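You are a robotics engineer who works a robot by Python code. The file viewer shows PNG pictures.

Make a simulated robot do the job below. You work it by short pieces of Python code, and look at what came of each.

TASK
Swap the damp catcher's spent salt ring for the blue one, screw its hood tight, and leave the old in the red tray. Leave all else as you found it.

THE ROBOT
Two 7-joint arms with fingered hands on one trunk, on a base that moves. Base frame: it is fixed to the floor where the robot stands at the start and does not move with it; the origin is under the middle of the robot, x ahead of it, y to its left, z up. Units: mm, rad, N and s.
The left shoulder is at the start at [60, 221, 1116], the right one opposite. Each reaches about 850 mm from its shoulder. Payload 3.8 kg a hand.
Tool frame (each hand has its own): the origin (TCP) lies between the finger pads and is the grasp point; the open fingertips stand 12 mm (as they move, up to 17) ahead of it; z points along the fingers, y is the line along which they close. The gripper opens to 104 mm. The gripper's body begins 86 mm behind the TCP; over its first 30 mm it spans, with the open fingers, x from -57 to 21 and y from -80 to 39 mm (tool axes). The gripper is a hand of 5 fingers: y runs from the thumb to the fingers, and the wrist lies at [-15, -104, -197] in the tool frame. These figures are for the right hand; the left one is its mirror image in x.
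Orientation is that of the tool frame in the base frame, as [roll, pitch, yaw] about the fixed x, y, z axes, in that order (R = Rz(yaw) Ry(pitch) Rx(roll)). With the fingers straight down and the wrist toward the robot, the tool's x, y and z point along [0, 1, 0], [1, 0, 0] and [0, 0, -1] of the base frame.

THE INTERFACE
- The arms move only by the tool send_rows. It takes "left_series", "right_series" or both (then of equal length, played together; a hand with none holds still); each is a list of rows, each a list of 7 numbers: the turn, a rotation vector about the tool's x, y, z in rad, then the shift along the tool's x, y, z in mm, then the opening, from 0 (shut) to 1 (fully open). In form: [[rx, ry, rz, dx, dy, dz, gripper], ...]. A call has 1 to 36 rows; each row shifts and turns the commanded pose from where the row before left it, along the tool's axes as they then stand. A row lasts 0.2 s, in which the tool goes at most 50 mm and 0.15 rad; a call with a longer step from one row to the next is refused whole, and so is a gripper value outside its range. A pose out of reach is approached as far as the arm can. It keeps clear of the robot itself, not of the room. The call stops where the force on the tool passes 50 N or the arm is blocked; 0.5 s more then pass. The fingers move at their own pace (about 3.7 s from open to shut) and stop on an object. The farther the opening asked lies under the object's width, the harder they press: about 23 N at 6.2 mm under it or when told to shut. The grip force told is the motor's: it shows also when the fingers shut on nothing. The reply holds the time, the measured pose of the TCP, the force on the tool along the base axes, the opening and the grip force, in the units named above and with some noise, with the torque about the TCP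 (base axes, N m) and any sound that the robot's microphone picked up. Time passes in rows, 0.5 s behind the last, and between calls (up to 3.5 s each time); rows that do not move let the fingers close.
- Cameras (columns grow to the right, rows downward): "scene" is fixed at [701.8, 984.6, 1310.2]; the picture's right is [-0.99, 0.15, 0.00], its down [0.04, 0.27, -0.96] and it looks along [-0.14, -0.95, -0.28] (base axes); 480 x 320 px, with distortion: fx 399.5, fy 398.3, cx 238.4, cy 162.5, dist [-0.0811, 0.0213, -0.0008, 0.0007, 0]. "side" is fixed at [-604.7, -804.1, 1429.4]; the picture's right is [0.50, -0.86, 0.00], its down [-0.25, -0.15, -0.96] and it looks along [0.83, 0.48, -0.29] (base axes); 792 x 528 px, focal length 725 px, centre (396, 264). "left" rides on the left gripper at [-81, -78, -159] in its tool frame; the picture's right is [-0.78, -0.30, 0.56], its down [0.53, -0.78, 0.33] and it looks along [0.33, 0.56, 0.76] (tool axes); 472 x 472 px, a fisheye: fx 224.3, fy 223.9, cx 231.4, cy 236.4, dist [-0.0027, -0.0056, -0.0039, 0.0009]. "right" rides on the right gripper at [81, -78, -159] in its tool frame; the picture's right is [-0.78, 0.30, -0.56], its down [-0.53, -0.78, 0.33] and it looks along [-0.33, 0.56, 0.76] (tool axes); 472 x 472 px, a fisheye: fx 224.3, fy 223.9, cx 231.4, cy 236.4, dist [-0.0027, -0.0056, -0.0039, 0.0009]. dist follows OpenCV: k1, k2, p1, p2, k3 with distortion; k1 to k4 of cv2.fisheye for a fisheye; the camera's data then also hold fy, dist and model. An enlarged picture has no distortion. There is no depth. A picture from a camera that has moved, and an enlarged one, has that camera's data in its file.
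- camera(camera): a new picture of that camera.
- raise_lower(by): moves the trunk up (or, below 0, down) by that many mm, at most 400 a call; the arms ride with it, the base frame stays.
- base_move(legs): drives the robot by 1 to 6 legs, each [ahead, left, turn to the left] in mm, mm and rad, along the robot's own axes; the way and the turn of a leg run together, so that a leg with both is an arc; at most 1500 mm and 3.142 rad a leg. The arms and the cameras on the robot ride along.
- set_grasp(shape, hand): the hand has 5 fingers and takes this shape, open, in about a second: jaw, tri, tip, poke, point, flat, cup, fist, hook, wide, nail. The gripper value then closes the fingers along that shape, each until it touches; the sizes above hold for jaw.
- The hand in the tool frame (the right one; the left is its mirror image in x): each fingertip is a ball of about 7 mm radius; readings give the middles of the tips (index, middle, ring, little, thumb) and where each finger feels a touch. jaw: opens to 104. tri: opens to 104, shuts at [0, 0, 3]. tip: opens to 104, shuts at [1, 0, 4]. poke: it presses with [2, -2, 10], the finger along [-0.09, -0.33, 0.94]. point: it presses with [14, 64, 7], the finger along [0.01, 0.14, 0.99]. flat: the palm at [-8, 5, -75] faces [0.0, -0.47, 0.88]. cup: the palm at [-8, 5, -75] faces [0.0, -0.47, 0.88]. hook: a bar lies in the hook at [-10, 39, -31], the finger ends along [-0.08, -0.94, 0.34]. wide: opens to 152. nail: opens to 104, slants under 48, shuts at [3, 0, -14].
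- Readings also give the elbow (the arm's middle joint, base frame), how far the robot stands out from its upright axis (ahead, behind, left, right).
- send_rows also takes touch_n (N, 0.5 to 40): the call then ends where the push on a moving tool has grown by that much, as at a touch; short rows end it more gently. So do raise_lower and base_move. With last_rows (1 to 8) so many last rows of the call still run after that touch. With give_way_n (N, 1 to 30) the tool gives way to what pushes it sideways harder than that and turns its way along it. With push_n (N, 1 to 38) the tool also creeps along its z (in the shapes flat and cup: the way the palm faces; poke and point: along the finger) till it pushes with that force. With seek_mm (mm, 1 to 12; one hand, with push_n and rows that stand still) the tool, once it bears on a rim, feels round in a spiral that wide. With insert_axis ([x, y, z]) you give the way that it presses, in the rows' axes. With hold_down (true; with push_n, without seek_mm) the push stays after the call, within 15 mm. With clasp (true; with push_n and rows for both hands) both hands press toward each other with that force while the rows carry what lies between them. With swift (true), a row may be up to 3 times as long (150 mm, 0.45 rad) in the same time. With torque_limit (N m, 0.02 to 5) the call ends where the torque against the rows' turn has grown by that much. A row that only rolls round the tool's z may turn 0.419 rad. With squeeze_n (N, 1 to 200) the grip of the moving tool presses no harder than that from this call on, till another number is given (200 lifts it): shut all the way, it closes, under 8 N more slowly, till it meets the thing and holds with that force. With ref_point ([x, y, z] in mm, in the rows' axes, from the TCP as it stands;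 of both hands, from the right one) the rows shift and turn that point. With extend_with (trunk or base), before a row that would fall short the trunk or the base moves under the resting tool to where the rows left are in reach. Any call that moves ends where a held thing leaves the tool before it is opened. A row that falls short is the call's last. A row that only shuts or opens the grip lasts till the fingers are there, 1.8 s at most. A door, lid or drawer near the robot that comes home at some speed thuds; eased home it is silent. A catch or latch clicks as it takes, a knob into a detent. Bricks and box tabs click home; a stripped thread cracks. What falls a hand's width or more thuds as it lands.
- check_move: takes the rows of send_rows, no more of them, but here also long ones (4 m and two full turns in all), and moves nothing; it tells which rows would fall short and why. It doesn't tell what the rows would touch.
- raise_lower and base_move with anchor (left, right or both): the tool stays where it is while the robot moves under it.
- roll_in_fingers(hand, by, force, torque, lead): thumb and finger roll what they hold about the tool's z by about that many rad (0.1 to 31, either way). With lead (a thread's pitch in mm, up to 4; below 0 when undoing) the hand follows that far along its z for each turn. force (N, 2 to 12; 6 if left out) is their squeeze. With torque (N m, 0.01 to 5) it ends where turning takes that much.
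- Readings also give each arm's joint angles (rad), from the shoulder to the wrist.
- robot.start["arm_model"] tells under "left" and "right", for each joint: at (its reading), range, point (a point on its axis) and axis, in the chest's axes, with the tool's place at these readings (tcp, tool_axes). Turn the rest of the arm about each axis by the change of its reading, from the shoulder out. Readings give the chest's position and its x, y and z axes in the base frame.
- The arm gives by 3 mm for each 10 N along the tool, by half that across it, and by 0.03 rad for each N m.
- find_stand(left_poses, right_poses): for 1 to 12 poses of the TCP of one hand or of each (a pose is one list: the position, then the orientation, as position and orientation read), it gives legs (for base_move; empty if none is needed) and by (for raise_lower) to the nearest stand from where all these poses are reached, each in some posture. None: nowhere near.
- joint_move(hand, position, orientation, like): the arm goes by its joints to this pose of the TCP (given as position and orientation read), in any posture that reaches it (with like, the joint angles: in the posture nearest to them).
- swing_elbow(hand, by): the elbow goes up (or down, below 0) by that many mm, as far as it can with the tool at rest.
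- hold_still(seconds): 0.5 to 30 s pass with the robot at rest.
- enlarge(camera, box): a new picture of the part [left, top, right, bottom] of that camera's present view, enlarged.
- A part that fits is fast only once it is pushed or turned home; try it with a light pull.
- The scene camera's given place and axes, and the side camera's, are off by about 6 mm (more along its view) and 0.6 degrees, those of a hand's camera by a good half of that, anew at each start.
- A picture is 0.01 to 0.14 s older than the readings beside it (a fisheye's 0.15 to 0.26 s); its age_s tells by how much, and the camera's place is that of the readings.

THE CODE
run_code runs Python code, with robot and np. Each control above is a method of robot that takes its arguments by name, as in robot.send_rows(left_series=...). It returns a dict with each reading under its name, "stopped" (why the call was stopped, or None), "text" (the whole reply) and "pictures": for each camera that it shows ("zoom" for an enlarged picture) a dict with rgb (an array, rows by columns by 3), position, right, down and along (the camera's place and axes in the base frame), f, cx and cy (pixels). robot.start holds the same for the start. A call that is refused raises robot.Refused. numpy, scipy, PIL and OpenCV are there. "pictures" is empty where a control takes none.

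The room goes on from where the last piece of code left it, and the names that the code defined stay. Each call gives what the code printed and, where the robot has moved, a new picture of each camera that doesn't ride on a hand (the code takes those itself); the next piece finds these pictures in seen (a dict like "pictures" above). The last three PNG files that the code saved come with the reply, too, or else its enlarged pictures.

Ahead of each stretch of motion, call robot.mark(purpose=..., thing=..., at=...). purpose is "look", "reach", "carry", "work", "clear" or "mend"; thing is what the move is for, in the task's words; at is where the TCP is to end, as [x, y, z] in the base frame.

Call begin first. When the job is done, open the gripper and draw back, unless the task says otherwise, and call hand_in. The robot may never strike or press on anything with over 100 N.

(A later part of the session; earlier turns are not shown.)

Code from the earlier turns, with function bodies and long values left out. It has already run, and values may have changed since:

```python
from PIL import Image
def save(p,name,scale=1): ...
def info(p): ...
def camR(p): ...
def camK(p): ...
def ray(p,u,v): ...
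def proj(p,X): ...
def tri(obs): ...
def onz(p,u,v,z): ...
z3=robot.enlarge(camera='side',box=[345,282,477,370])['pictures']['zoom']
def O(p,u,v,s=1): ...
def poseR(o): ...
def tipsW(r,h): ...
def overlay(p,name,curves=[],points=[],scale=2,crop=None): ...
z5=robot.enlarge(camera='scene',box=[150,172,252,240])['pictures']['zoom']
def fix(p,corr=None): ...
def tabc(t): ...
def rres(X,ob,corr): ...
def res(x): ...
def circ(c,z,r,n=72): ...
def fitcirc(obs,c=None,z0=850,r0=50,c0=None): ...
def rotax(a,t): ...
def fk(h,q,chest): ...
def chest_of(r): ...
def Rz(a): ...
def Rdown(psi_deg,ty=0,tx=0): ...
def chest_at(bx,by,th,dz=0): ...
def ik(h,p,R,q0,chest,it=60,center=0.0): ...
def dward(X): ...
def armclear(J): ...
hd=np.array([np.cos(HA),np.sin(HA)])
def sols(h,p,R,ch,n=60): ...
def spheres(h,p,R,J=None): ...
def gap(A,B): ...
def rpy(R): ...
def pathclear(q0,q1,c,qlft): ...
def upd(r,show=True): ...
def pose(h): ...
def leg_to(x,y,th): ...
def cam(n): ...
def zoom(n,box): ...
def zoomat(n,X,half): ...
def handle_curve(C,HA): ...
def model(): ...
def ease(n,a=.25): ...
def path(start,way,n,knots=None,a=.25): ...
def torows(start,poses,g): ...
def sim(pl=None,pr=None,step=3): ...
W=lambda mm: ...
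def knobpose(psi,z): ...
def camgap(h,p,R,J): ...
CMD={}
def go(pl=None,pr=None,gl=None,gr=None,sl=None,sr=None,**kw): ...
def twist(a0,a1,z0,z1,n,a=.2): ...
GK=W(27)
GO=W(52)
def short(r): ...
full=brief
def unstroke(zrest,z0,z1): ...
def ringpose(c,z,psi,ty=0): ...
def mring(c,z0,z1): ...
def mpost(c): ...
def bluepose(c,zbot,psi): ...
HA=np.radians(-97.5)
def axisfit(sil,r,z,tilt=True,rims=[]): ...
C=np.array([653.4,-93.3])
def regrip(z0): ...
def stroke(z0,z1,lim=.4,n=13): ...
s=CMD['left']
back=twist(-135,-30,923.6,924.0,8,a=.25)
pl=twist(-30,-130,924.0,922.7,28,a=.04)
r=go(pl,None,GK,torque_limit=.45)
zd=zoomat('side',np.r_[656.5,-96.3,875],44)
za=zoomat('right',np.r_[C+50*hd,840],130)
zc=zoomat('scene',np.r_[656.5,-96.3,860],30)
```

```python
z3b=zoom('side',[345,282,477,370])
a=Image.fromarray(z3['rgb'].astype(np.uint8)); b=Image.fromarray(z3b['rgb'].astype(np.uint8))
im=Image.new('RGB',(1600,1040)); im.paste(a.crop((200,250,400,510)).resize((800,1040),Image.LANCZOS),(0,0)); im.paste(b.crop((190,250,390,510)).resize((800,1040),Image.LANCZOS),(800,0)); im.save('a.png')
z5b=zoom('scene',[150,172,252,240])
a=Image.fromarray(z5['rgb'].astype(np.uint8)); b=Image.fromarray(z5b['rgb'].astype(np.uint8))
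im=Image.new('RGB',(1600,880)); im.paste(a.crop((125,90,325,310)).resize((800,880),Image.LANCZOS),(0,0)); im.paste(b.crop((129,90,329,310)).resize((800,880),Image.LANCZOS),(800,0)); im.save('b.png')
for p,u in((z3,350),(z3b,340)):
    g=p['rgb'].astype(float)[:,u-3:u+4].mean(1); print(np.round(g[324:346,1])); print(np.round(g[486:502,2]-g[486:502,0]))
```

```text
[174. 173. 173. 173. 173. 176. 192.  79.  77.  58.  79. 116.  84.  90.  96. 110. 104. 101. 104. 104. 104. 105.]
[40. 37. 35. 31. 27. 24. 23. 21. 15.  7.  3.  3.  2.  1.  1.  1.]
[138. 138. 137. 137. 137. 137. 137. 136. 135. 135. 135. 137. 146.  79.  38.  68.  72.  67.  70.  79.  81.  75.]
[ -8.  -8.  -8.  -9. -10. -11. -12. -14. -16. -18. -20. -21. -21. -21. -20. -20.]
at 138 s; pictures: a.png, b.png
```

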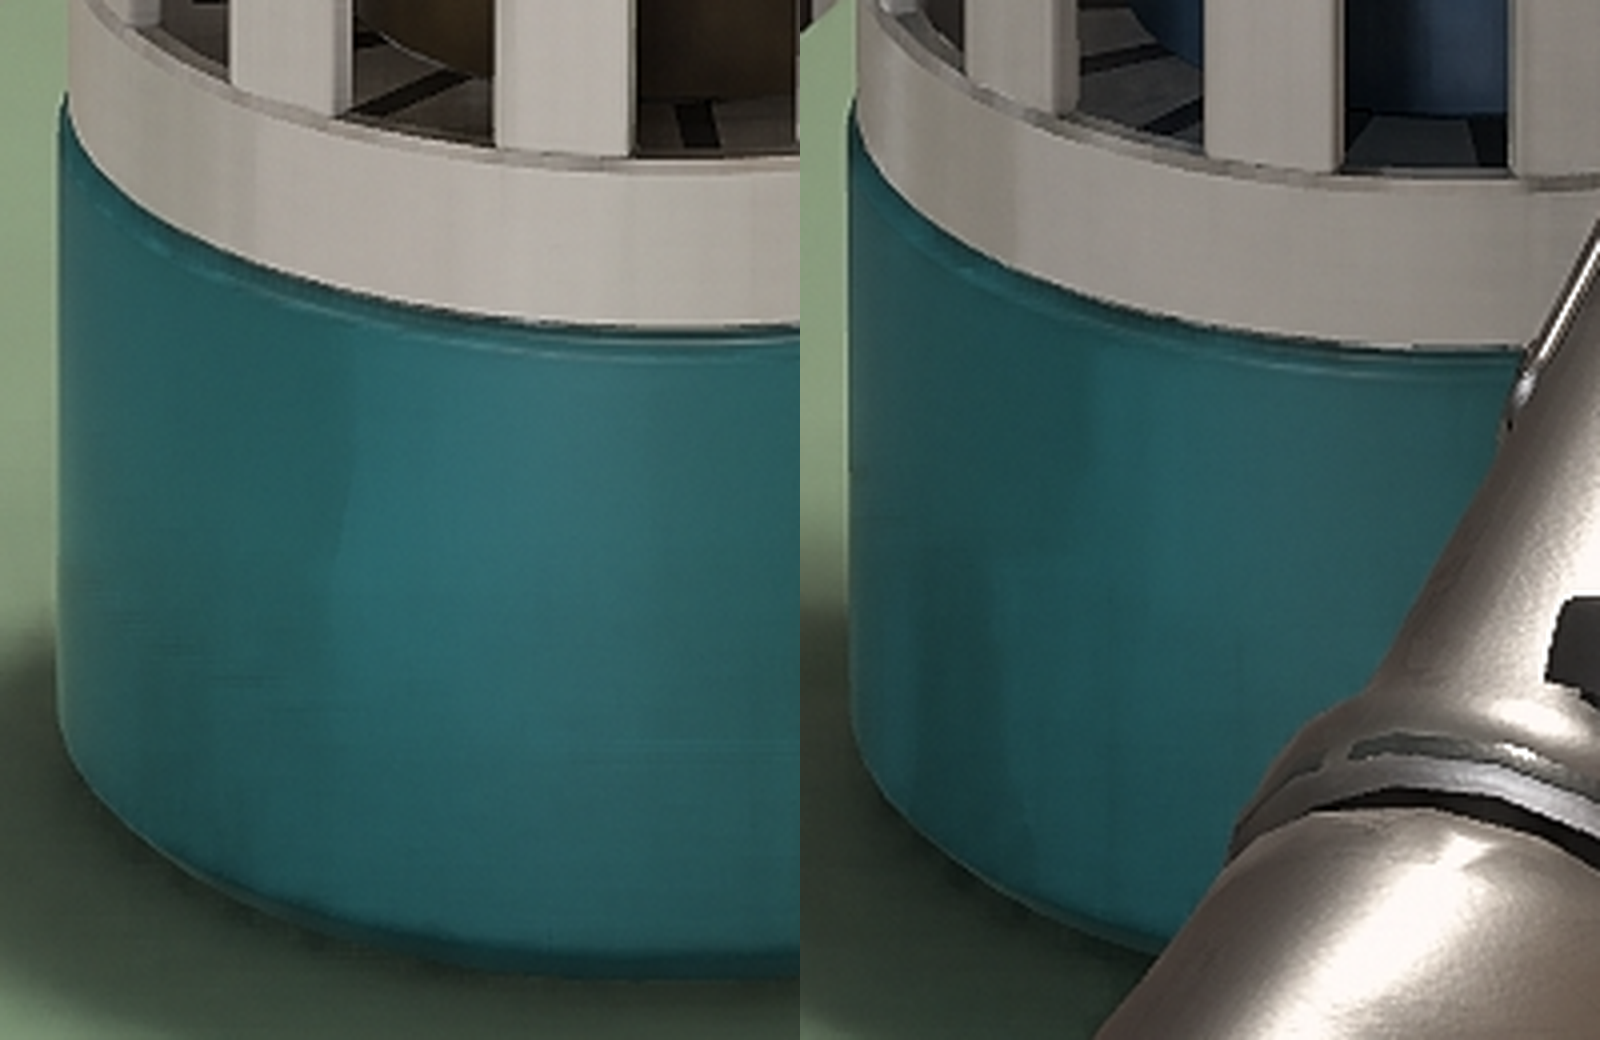

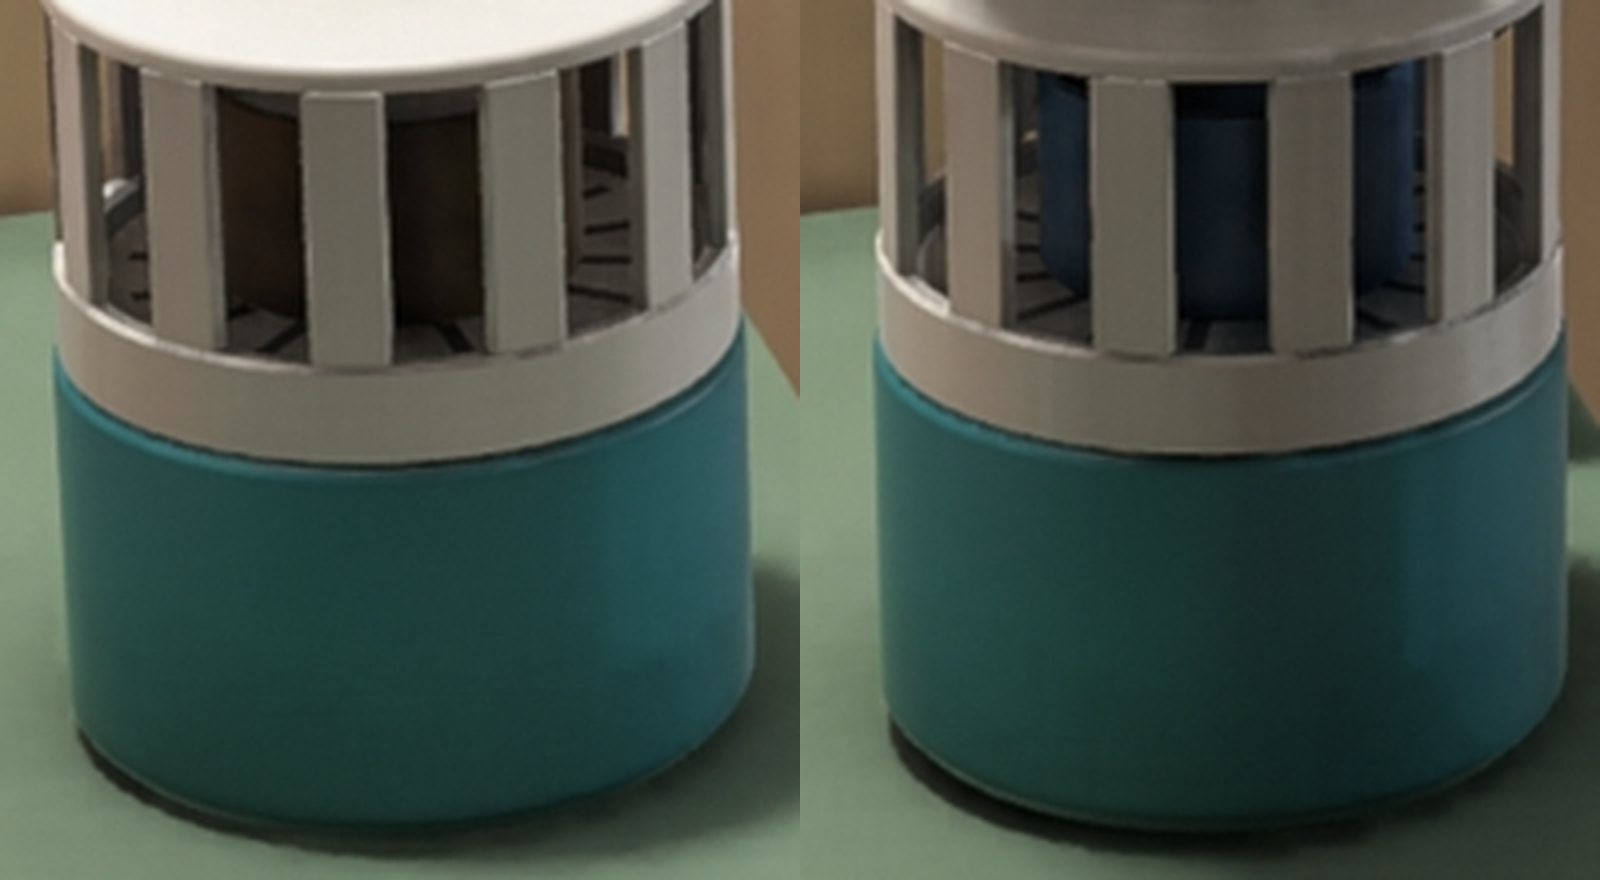

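```python
robot.mark(purpose='work',thing="hood",at=[657,-94,925])
rows=[[0,0,np.radians(1.5),0,0,dz,GK] for dz in(.6,.6,.4,0,0,0,0,0)]
r=upd(robot.send_rows(left_series=rows,torque_limit=.22),False); full(r)
zd=zoomat('side',np.r_[656.5,-96.3,875],44); save(zd,'b.png',1.5)
za=zoomat('right',np.r_[C+50*hd,840],130); overlay(fix(za),'a.png',[handle_curve(C,HA)],[],scale=2)
zc=zoomat('scene',np.r_[656.5,-96.3,850],30); save(zc,'c.png',2.5)
```

```text
stopped: stopped in row 6 (left hand): the torque grew by the amount asked; the commanded pose is now the measured one clock 141.2
  left_position [660.7, -93.2, 927.6]
  left_ft_force [3.2, -0.8, -1.7]
  left_ft_torque [-0.04, -0.02, 0.54]
  left_width 34.1
  left_finger_force 22.8
  left_fingertips [[-5.9, 28.3, 3.8], [11.3, 25.2, 3.8], [28.3, 21.5, 0.2], [43.2, 21.8, -11.8], [1.5, -22.9, 2.0]]
  left_touch [[-5.3, 25.3, 4.3], [9.3, 21.1, 5.7], None, None, [0.9, -17.7, 2.7]]
  left_joint angles [1.761, 0.48, -1.566, 1.712, 1.609, -0.92, -0.072]
  left_elbow [655.0, 344.0, 1120.8]
  right_position [643.5, -167.6, 819.5]
  right_ft_force [-4.9, -0.8, 0.4]
  right_ft_torque [0.0, -0.01, -0.12]
  right_width 6.7
  right_finger_force 22.8
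  right_fingertips [[4.9, 11.1, 4.0], [-11.2, 11.2, 2.8], [-26.9, 4.3, -0.3], [-42.6, 8.4, -12.3], [0.4, -14.2, 3.6]]
  right_touch [[4.6, 6.9, 4.8], [-11.3, 5.0, 4.1], [-23.5, 3.8, 6.7], None, [1.1, -9.8, 3.0]]
  right_joint angles [0.374, 0.675, -0.262, 2.039, 0.876, -1.22, 0.44]
  right_elbow [217.9, -271.9, 892.4]
  chest position [248.5, 140.6, 1122.4]
  stopped in row 6 (left hand) the torque grew by the amount asked; the commanded pose is now the measured one
  left psi -94.0 z [ 0.018 -0.017 -1.   ]
  right psi -8.0 z [ 0.054  0.374 -0.926]
at 141 s; pictures: scene, side, b.png, a.png, c.png
```

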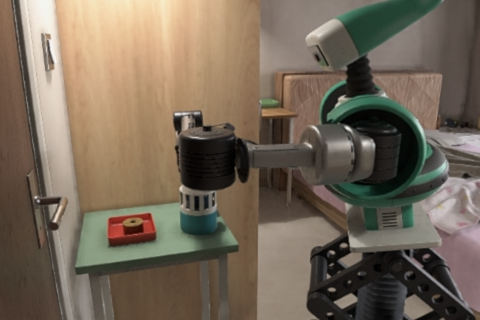

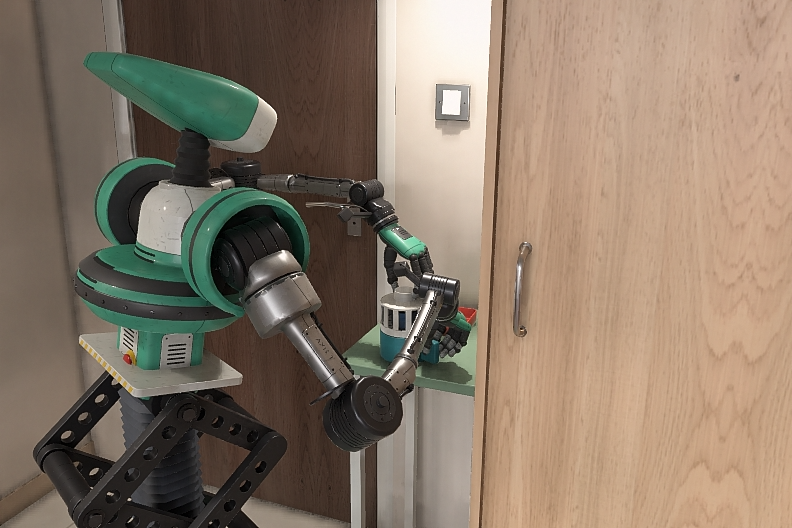

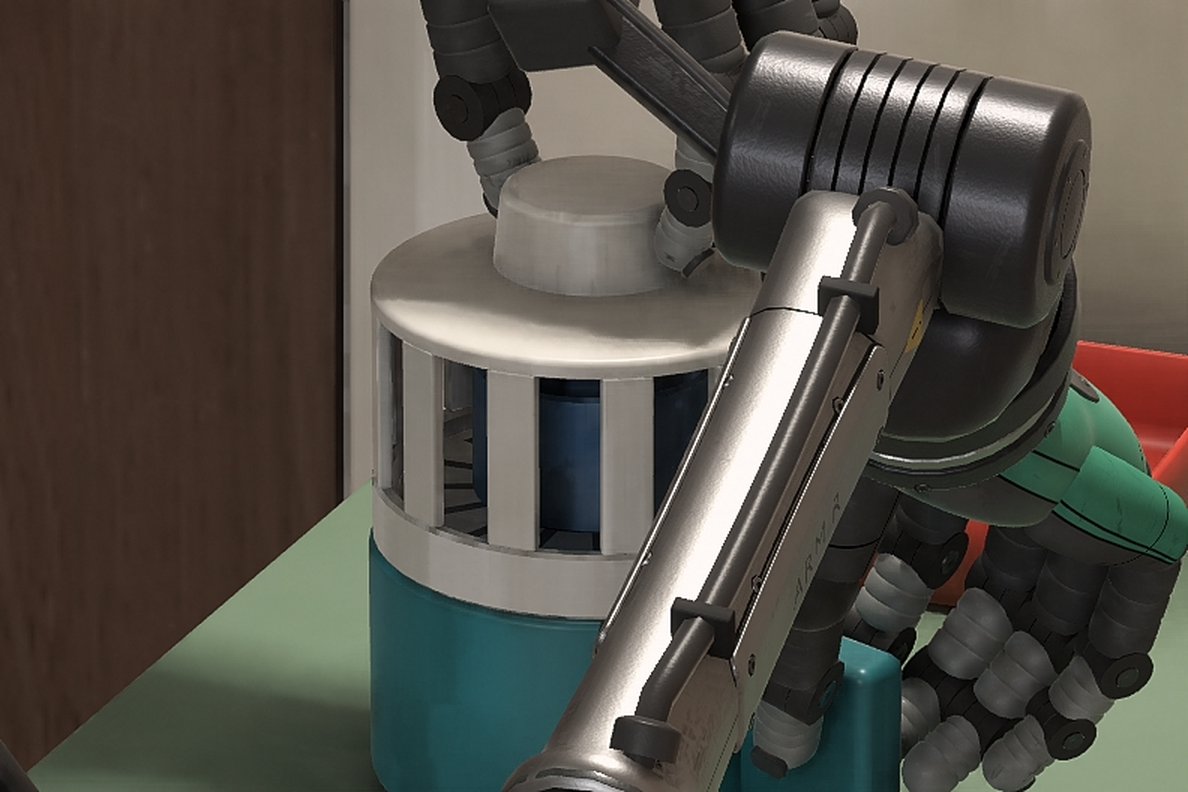

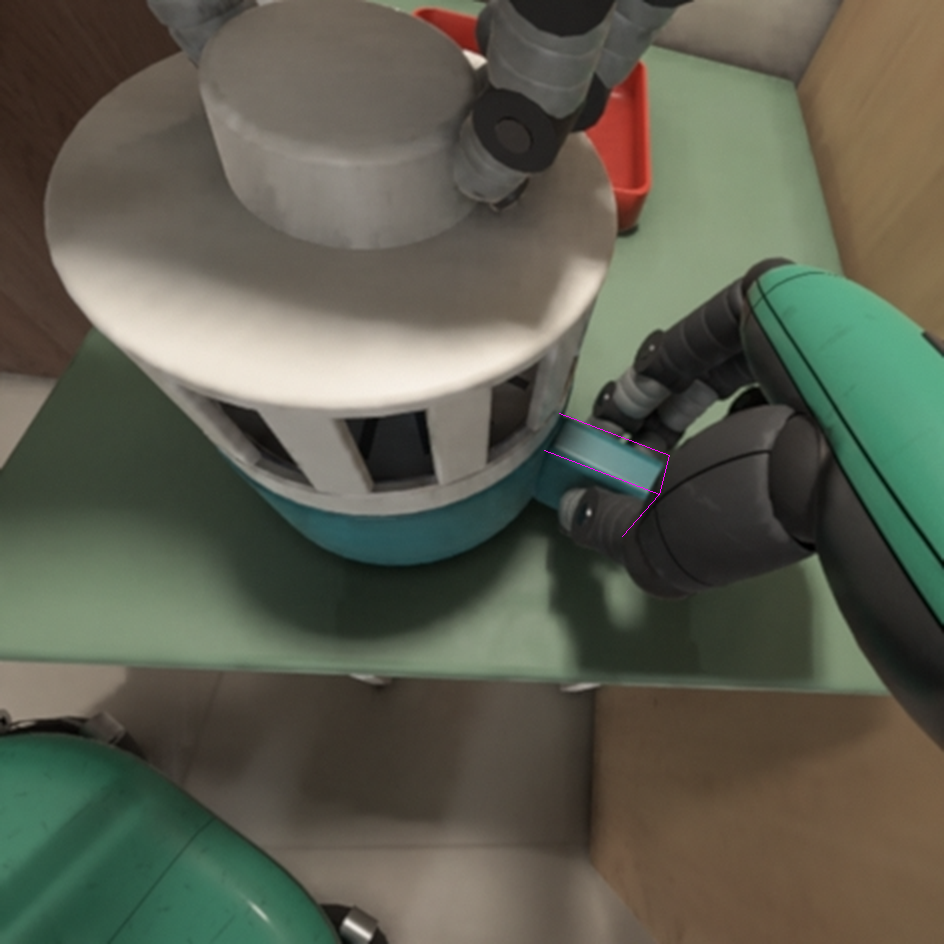

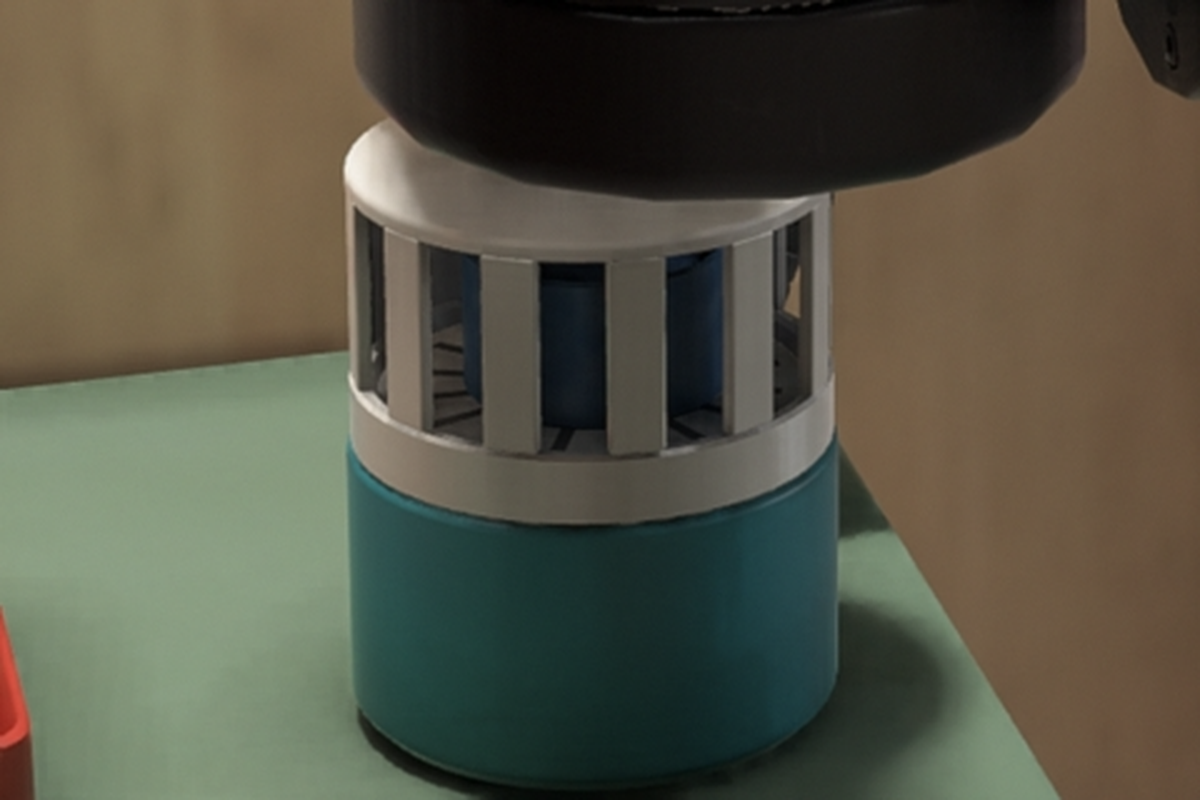

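```python
robot.mark(purpose='clear',thing="damp catcher",at=[650,30,1020])
Z=[0,0,0,0,0,0]
r=upd(robot.send_rows(left_series=[Z+[W(60)],Z+[W(60)]],right_series=[Z+[0],Z+[W(32)]]),False); short(r)
CMD['left']=pose('left');CMD['right']=pose('right'); sl=CMD['left'];sr=CMD['right']
pl=path(sl,[(sl[0]+[0,0,35],sl[1]),(np.array([650,30,1020.]),Rdown(-70))],12)
pr=path(sr,[(sr[0]-sr[1][:,2]*40,sr[1]),(np.array([585,-190,930.]),Rdown(-10,ty=12))],12)
sim(pl,pr,step=4)
r=go(pl,pr,W(60),W(32))
zd=zoomat('side',np.r_[720,-96.3,840],55); save(zd,'b.png',1.5)
za=zoomat('right',np.r_[740,-110,830],110); save(za,'a.png',2)
zc=zoom('scene',[70,160,250,280]); save(zc,'c.png',2.5)
```

```text
stopped: None clock 144.4
   left_position [659.0, -92.3, 927.5]
   left_ft_force [0.7, 0.0, -0.3]
   left_mean force [0.3, 0.08, 0.08]
   left_ft_torque [0.0, -0.02, 0.0]
   left_width 61.0
   left_finger_force 0.0
   left_elbow [652.6, 341.3, 1117.8]
   right_position [645.6, -167.7, 818.6]
   right_ft_force [-0.1, -0.2, 0.2]
   right_mean force [-0.32, 0.23, 0.27]
   right_ft_torque [0.0, -0.01, 0.02]
   right_width 33.1
   right_finger_force 0.1
   right_elbow [217.9, -271.9, 892.4]
   left psi -94.9
   right psi -7.7
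0 0 0 gap (49, (12, 4)) ward 55 [ 655.  341. 1121.] [ 219. -273.  894.] [ 1.76  0.48 -1.56  1.71  1.63 -0.93 -0.09] [ 0.38  0.68 -0.26  2.03  0.89 -1.22  0.43]
4 0 0 gap (63, (4, 5)) ward 44 [ 653.  349. 1148.] [ 228. -287.  909.] [ 1.86  0.5  -1.52  1.75  1.64 -1.    0.06] [ 0.46  0.72 -0.22  2.07  0.95 -1.33  0.46]
8 0 0 gap (119, (4, 5)) ward 67 [ 638.  419. 1169.] [ 221. -307.  929.] [ 1.97  0.74 -1.51  2.02  1.58 -1.08  0.38] [ 0.48  0.81 -0.16  2.25  0.95 -1.49  0.57]
11 0 0 gap (156, (4, 5)) ward 75 [ 622.  459. 1169.] [ 212. -313.  937.] [ 2.    0.88 -1.51  2.15  1.57 -1.11  0.47] [ 0.47  0.85 -0.11  2.33  0.97 -1.55  0.6 ]
stopped: None clock 147.1
   left_position [648.8, 30.2, 1021.1]
   left_ft_force [-0.1, 0.0, 1.1]
   left_ft_torque [-0.03, 0.0, 0.01]
   left_width 61.0
   left_finger_force 0.1
   left_elbow [620.4, 461.1, 1169.3]
   right_position [585.4, -190.6, 929.7]
   right_ft_force [0.2, -0.2, 0.0]
   right_ft_torque [0.03, -0.02, 0.03]
   right_width 33.1
   right_finger_force 0.1
   right_elbow [212.3, -314.4, 939.8]
   left psi -70.1
   right psi -10.3
  left off target [-1.2  0.2  1.1]
  right off target [ 0.4 -0.6 -0.3]
at 147 s; pictures: scene, side, b.png, a.png, c.png
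```

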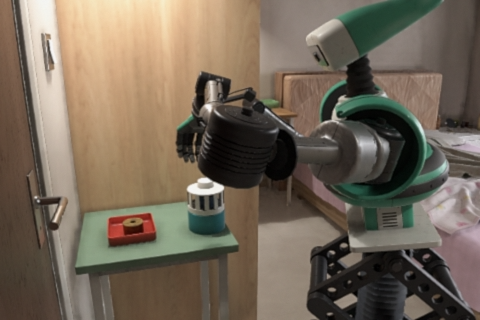

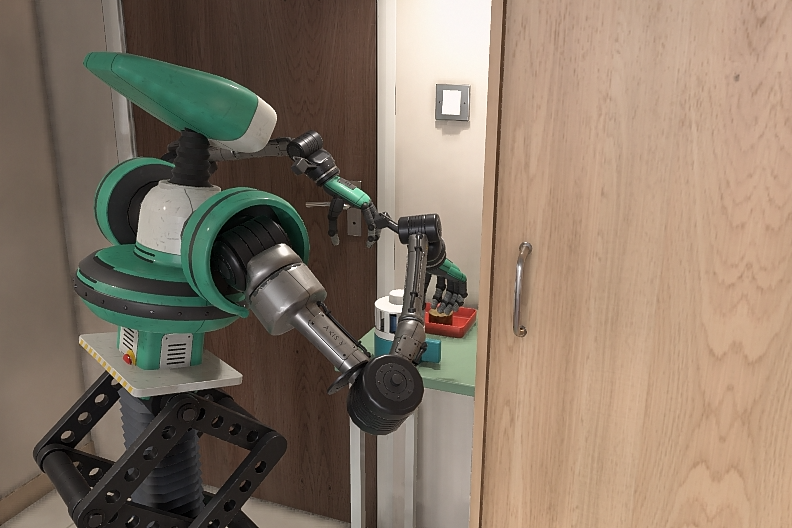

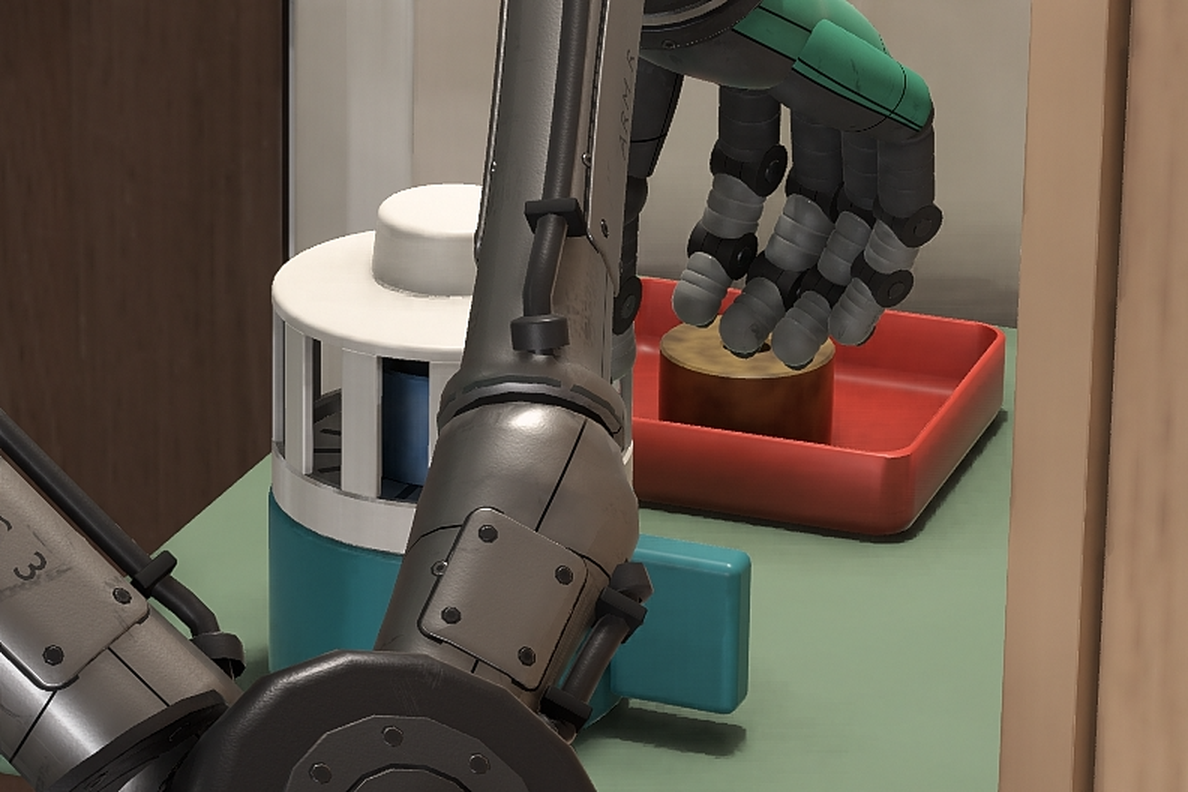

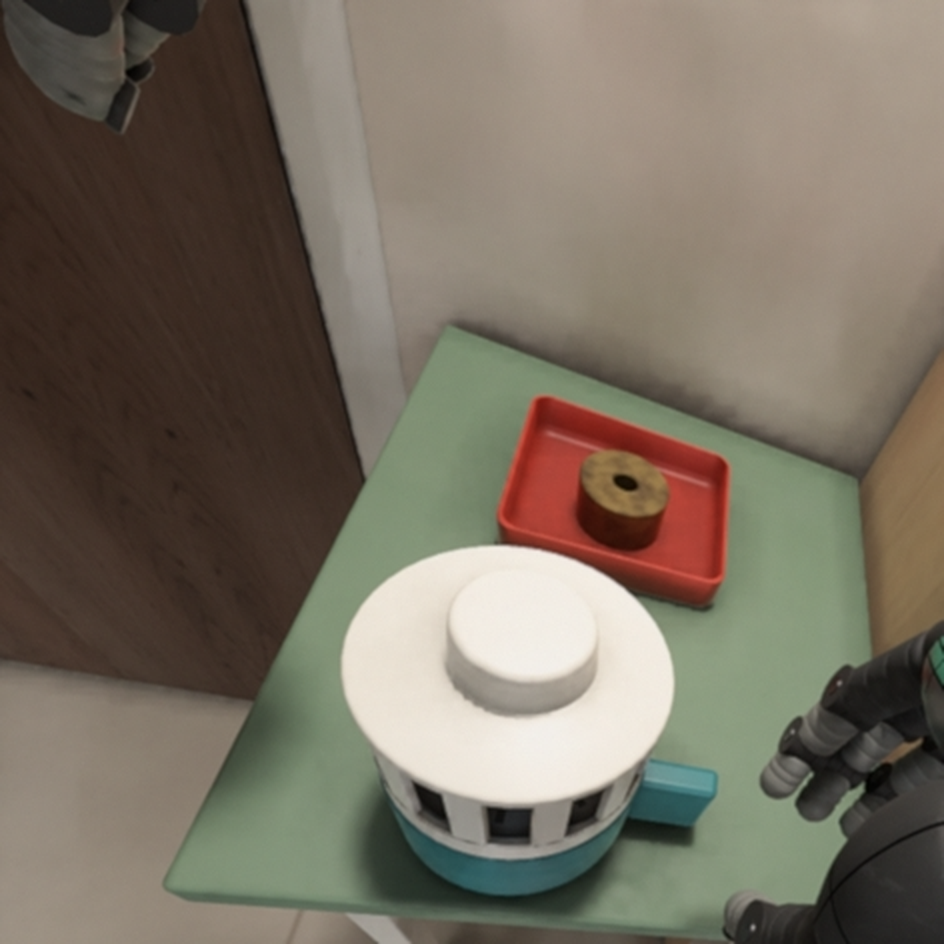

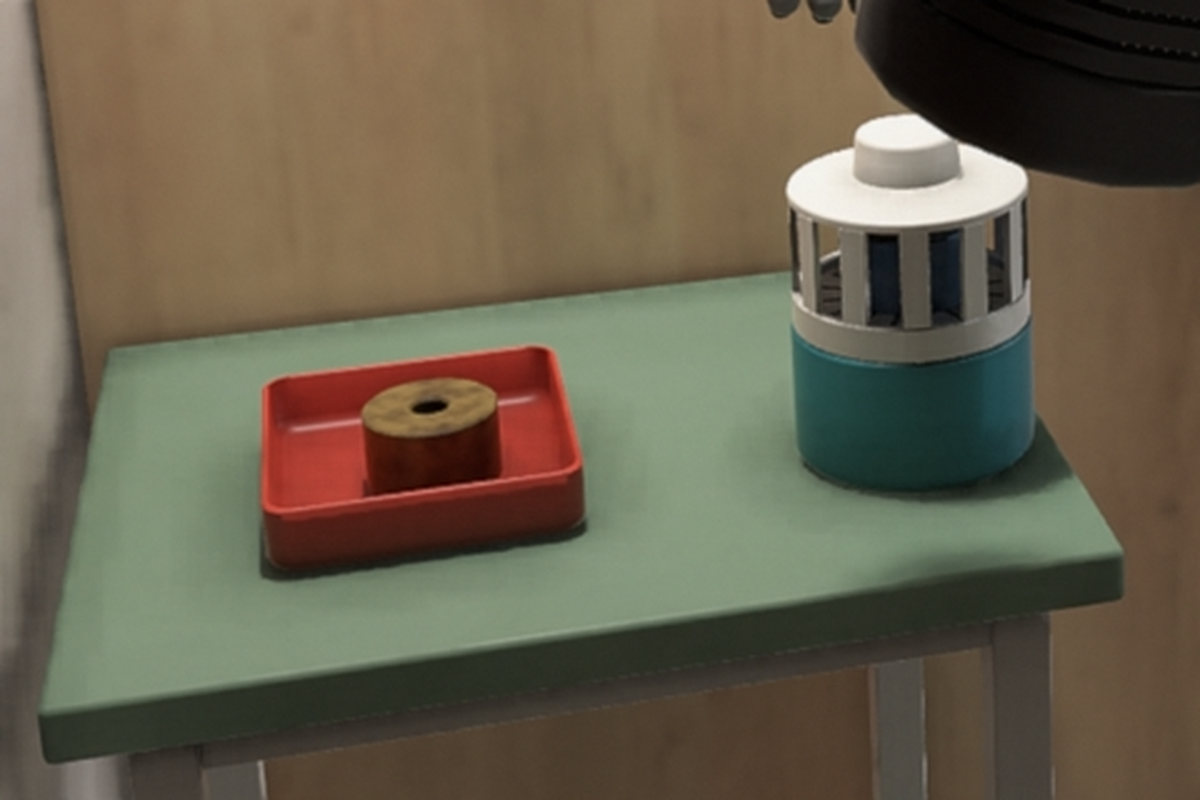

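```python
Cn,e=tri([O(fix(za),523,622,2),O(fix(zc),905,135,2.5)]); print(Cn,e,'moved',np.linalg.norm(Cn[:2]-[659.4,-97.5]))
he=onz(fix(za),714/2,784/2,834); print(he,np.degrees(np.arctan2(he[1]-Cn[1],he[0]-Cn[0])))
he2=onz(fix(zd),741/1.5,557/1.5,834); print(he2,np.degrees(np.arctan2(he2[1]-Cn[1],he2[0]-Cn[0])))
zs=zoomat('scene',np.r_[Cn[:2],850],34); save(zs,'c.png',3)
zl_=zoomat('left',np.r_[Cn[:2],860],70); overlay(fix(zl_),'a.png',[circ([659.4,-97.5],778,54),handle_curve(Cn[:2],np.arctan2(he[1]-Cn[1],he[0]-Cn[0]))],[],scale=2)
zr_=zoomat('right',np.r_[Cn[:2]+[-20,-20],850],75); save(zr_,'b.png',2.5)
```

```text
[636.137 -94.725 927.409] [0.3, 0.3] moved 23.428105709220265
[ 646.644 -185.794  834.   ] -83.41844508552474
[ 646.497 -185.131  834.   ] -83.46251589910936
at 147 s; pictures: c.png, a.png, b.png
```

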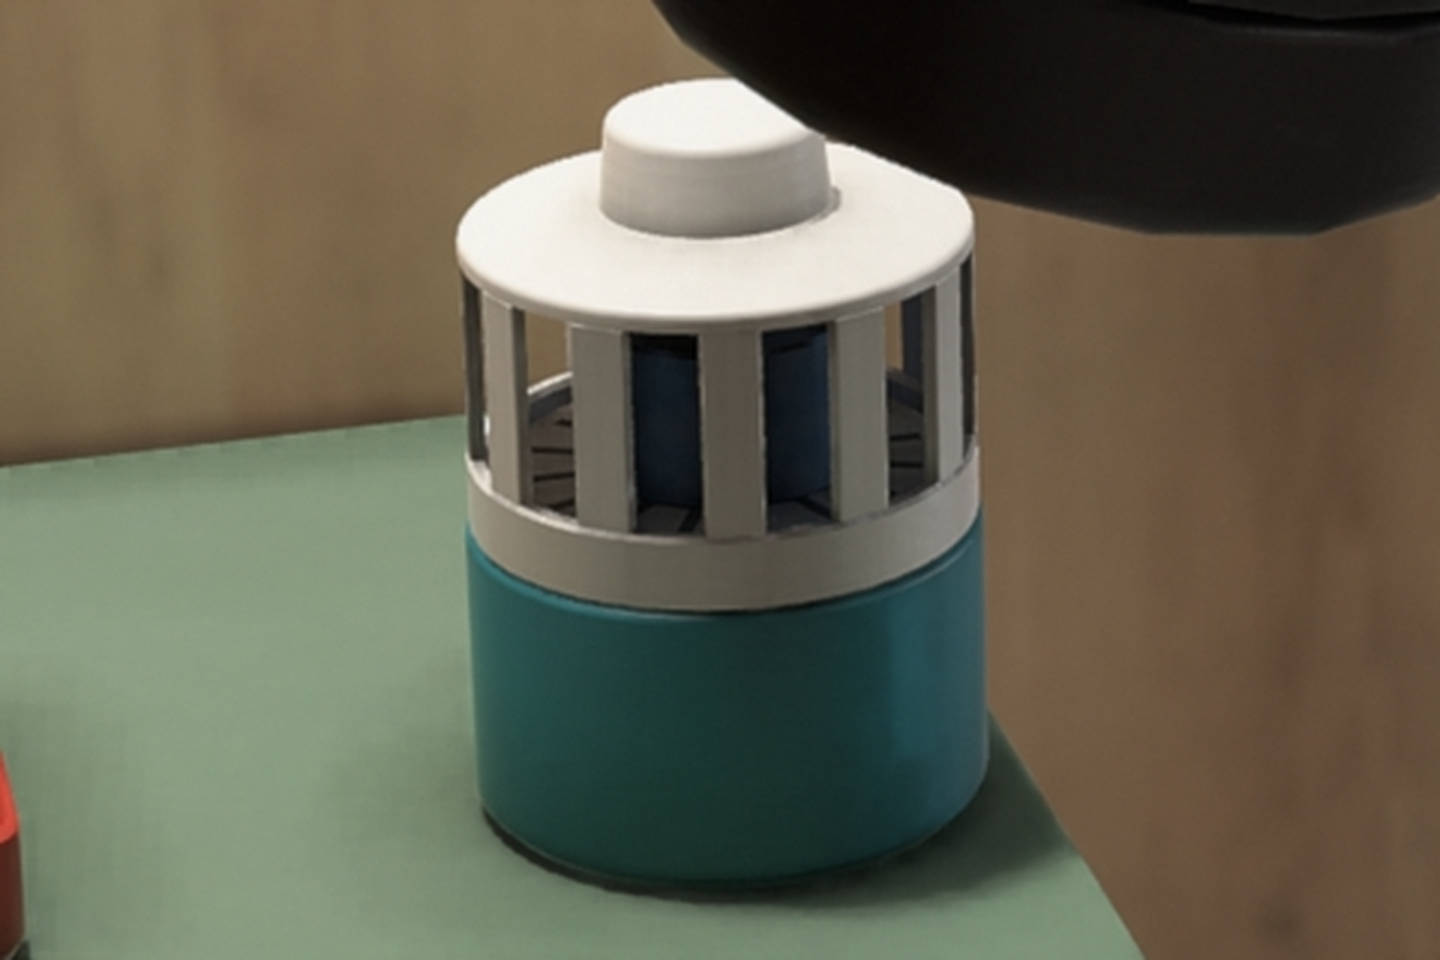

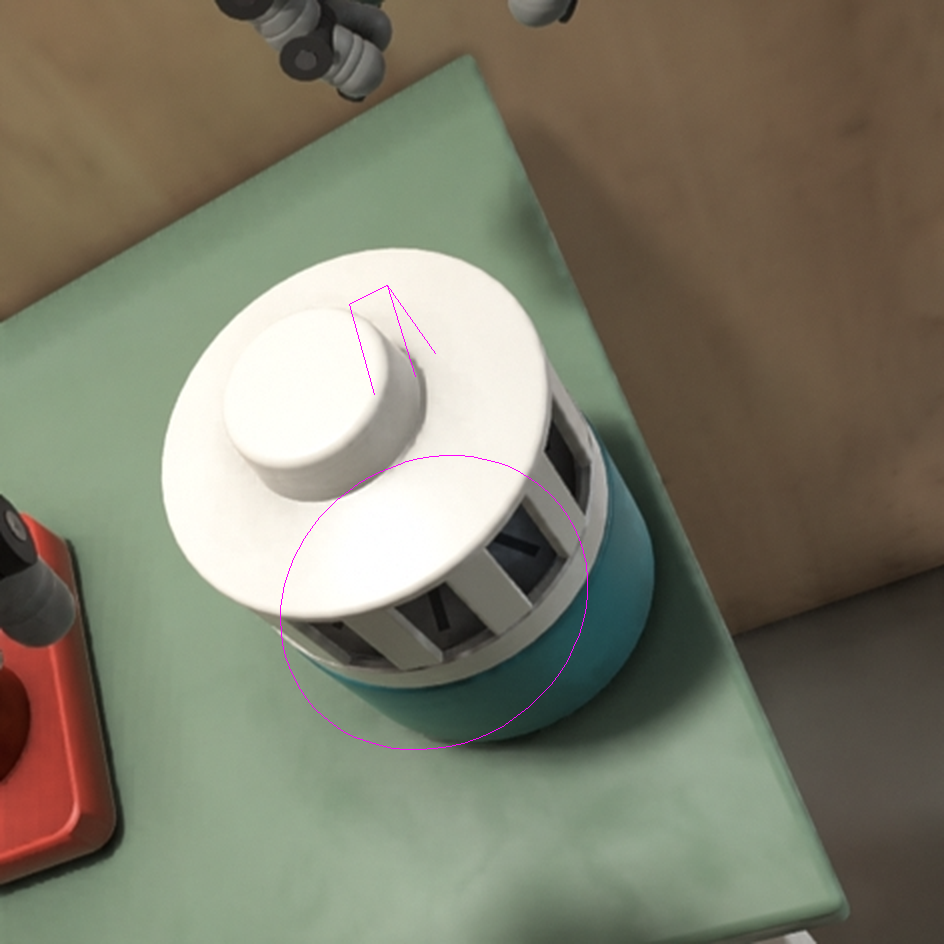

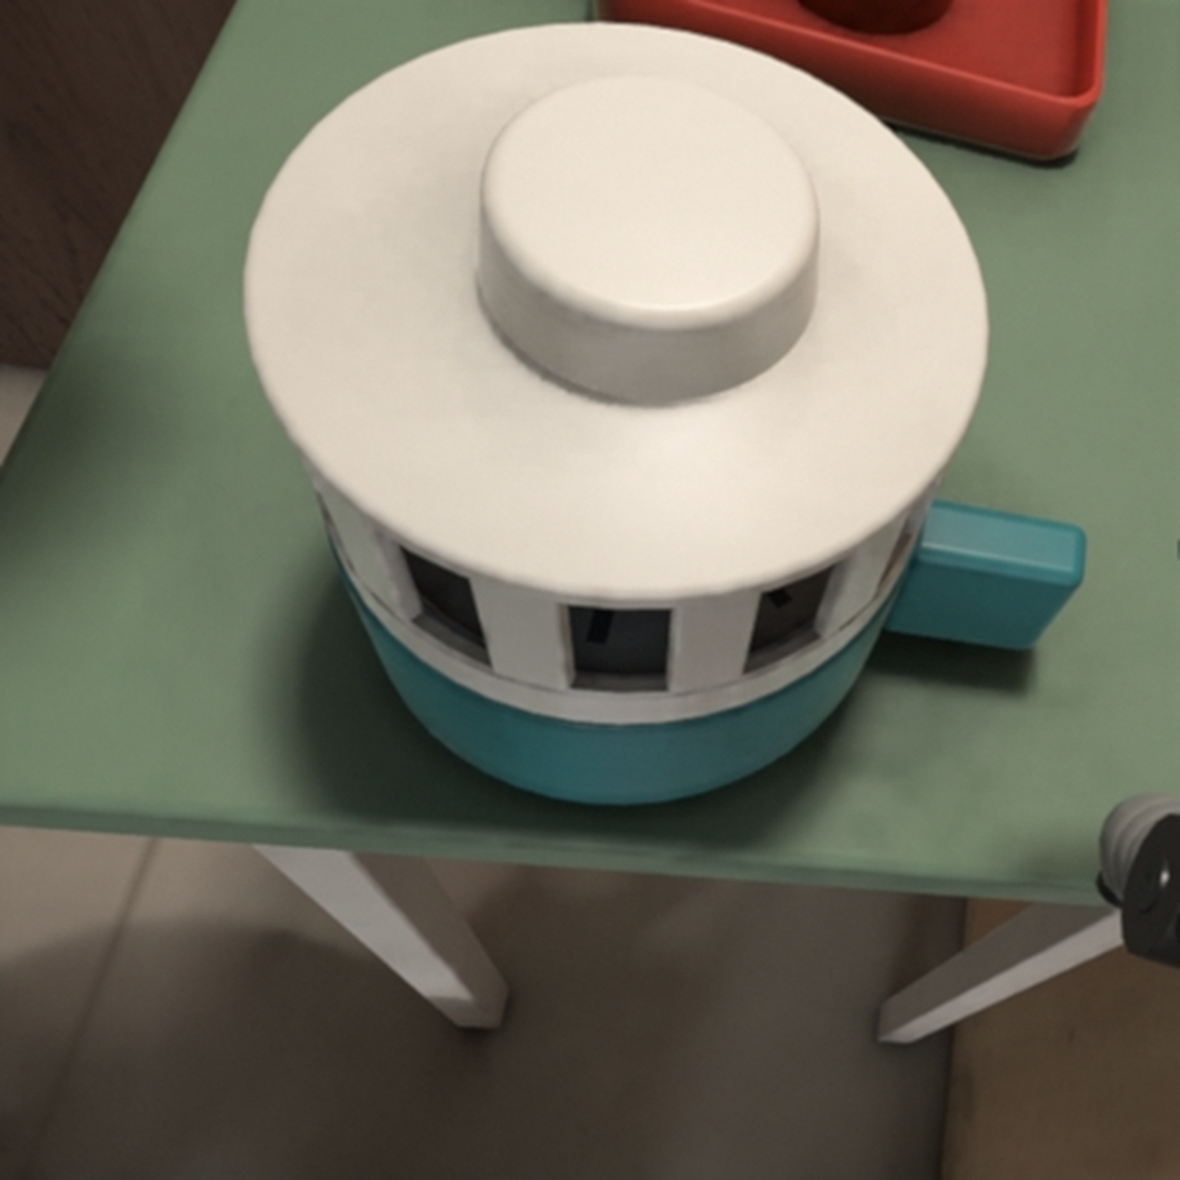

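```python
pr=path(CMD['right'],[(np.array([540,-185,1010.]),Rdown(-15,ty=8))],9)
pl=path(CMD['left'],[(np.array([655,80,1050.]),Rdown(-60))],9)
sim(pl,pr,step=4)
robot.mark(purpose='clear',thing="damp catcher",at=[540,-185,1010])
r=go(pl,pr,1.0,1.0)
zc=zoom('scene',[70,160,250,280]); save(zc,'c.png',2.5)
```

```text
0 0 0 gap (157, (4, 5)) ward 75 [ 622.  460. 1168.] [ 212. -314.  939.] [ 1.99  0.89 -1.5   2.15  1.56 -1.11  0.47] [ 0.47  0.85 -0.11  2.33  0.97 -1.55  0.61]
4 0 0 gap (171, (5, 5)) ward 81 [ 609.  482. 1172.] [ 223. -326.  956.] [ 2.03  0.97 -1.48  2.2   1.58 -1.17  0.54] [ 0.57  0.89 -0.07  2.42  1.04 -1.71  0.72]
8 0 0 gap (175, (5, 5)) ward 86 [ 598.  499. 1174.] [ 237. -335.  972.] [ 2.07  1.03 -1.46  2.23  1.6  -1.21  0.58] [ 0.69  0.91 -0.05  2.46  1.11 -1.83  0.8 ]
stopped: None clock 149.3
   left_position [655.5, 79.5, 1049.4]
   left_ft_force [-0.8, -0.7, -0.6]
   left_ft_torque [0.0, 0.0, 0.0]
   left_width 97.3
   left_finger_force 0.0
   left_elbow [599.6, 499.0, 1170.4]
   right_position [540.8, -184.6, 1010.6]
   right_ft_force [0.5, 0.7, 0.6]
   right_ft_torque [0.03, -0.04, -0.01]
   right_width 98.5
   right_finger_force 0.1
   right_elbow [217.6, -351.1, 1000.6]
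   left psi -60.0
   right psi -14.8
  left off target [ 0.5 -0.5 -0.6]
  right off target [0.8 0.4 0.6]
at 150 s; pictures: scene, side, c.png
```

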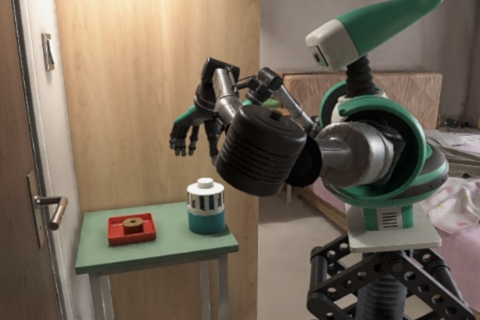

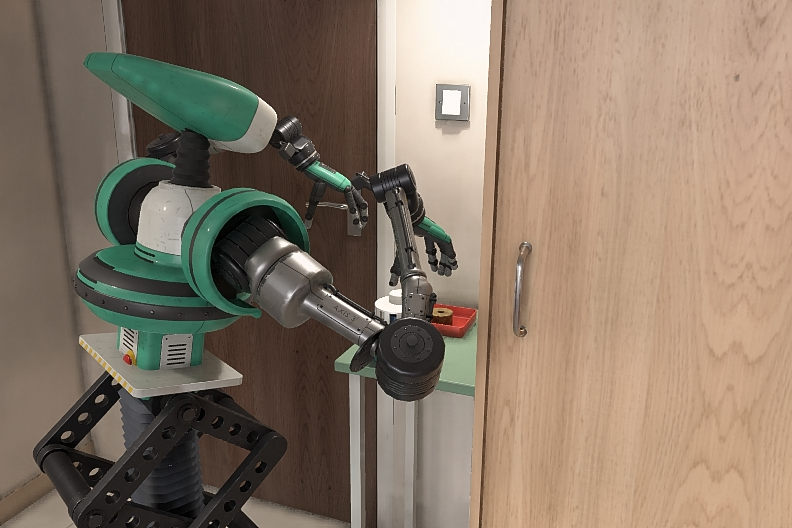

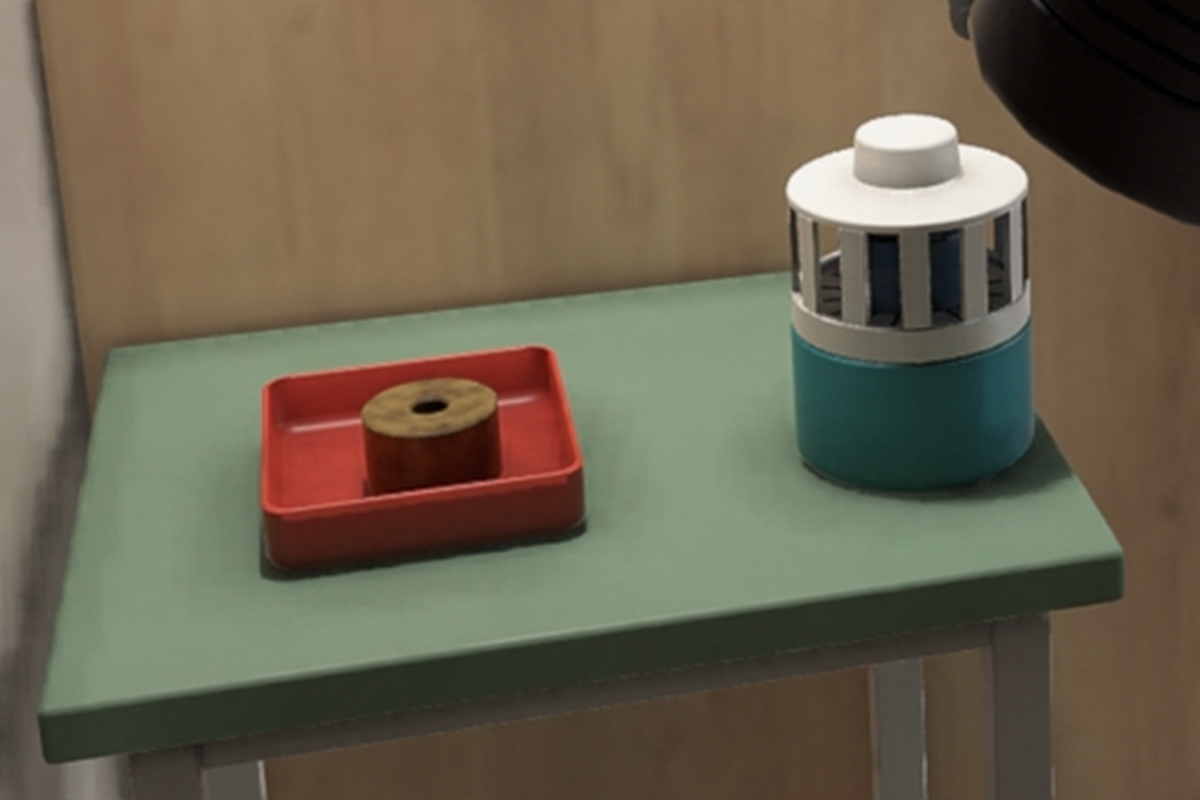

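Request:
hand_in()

```text
Handed in.
```

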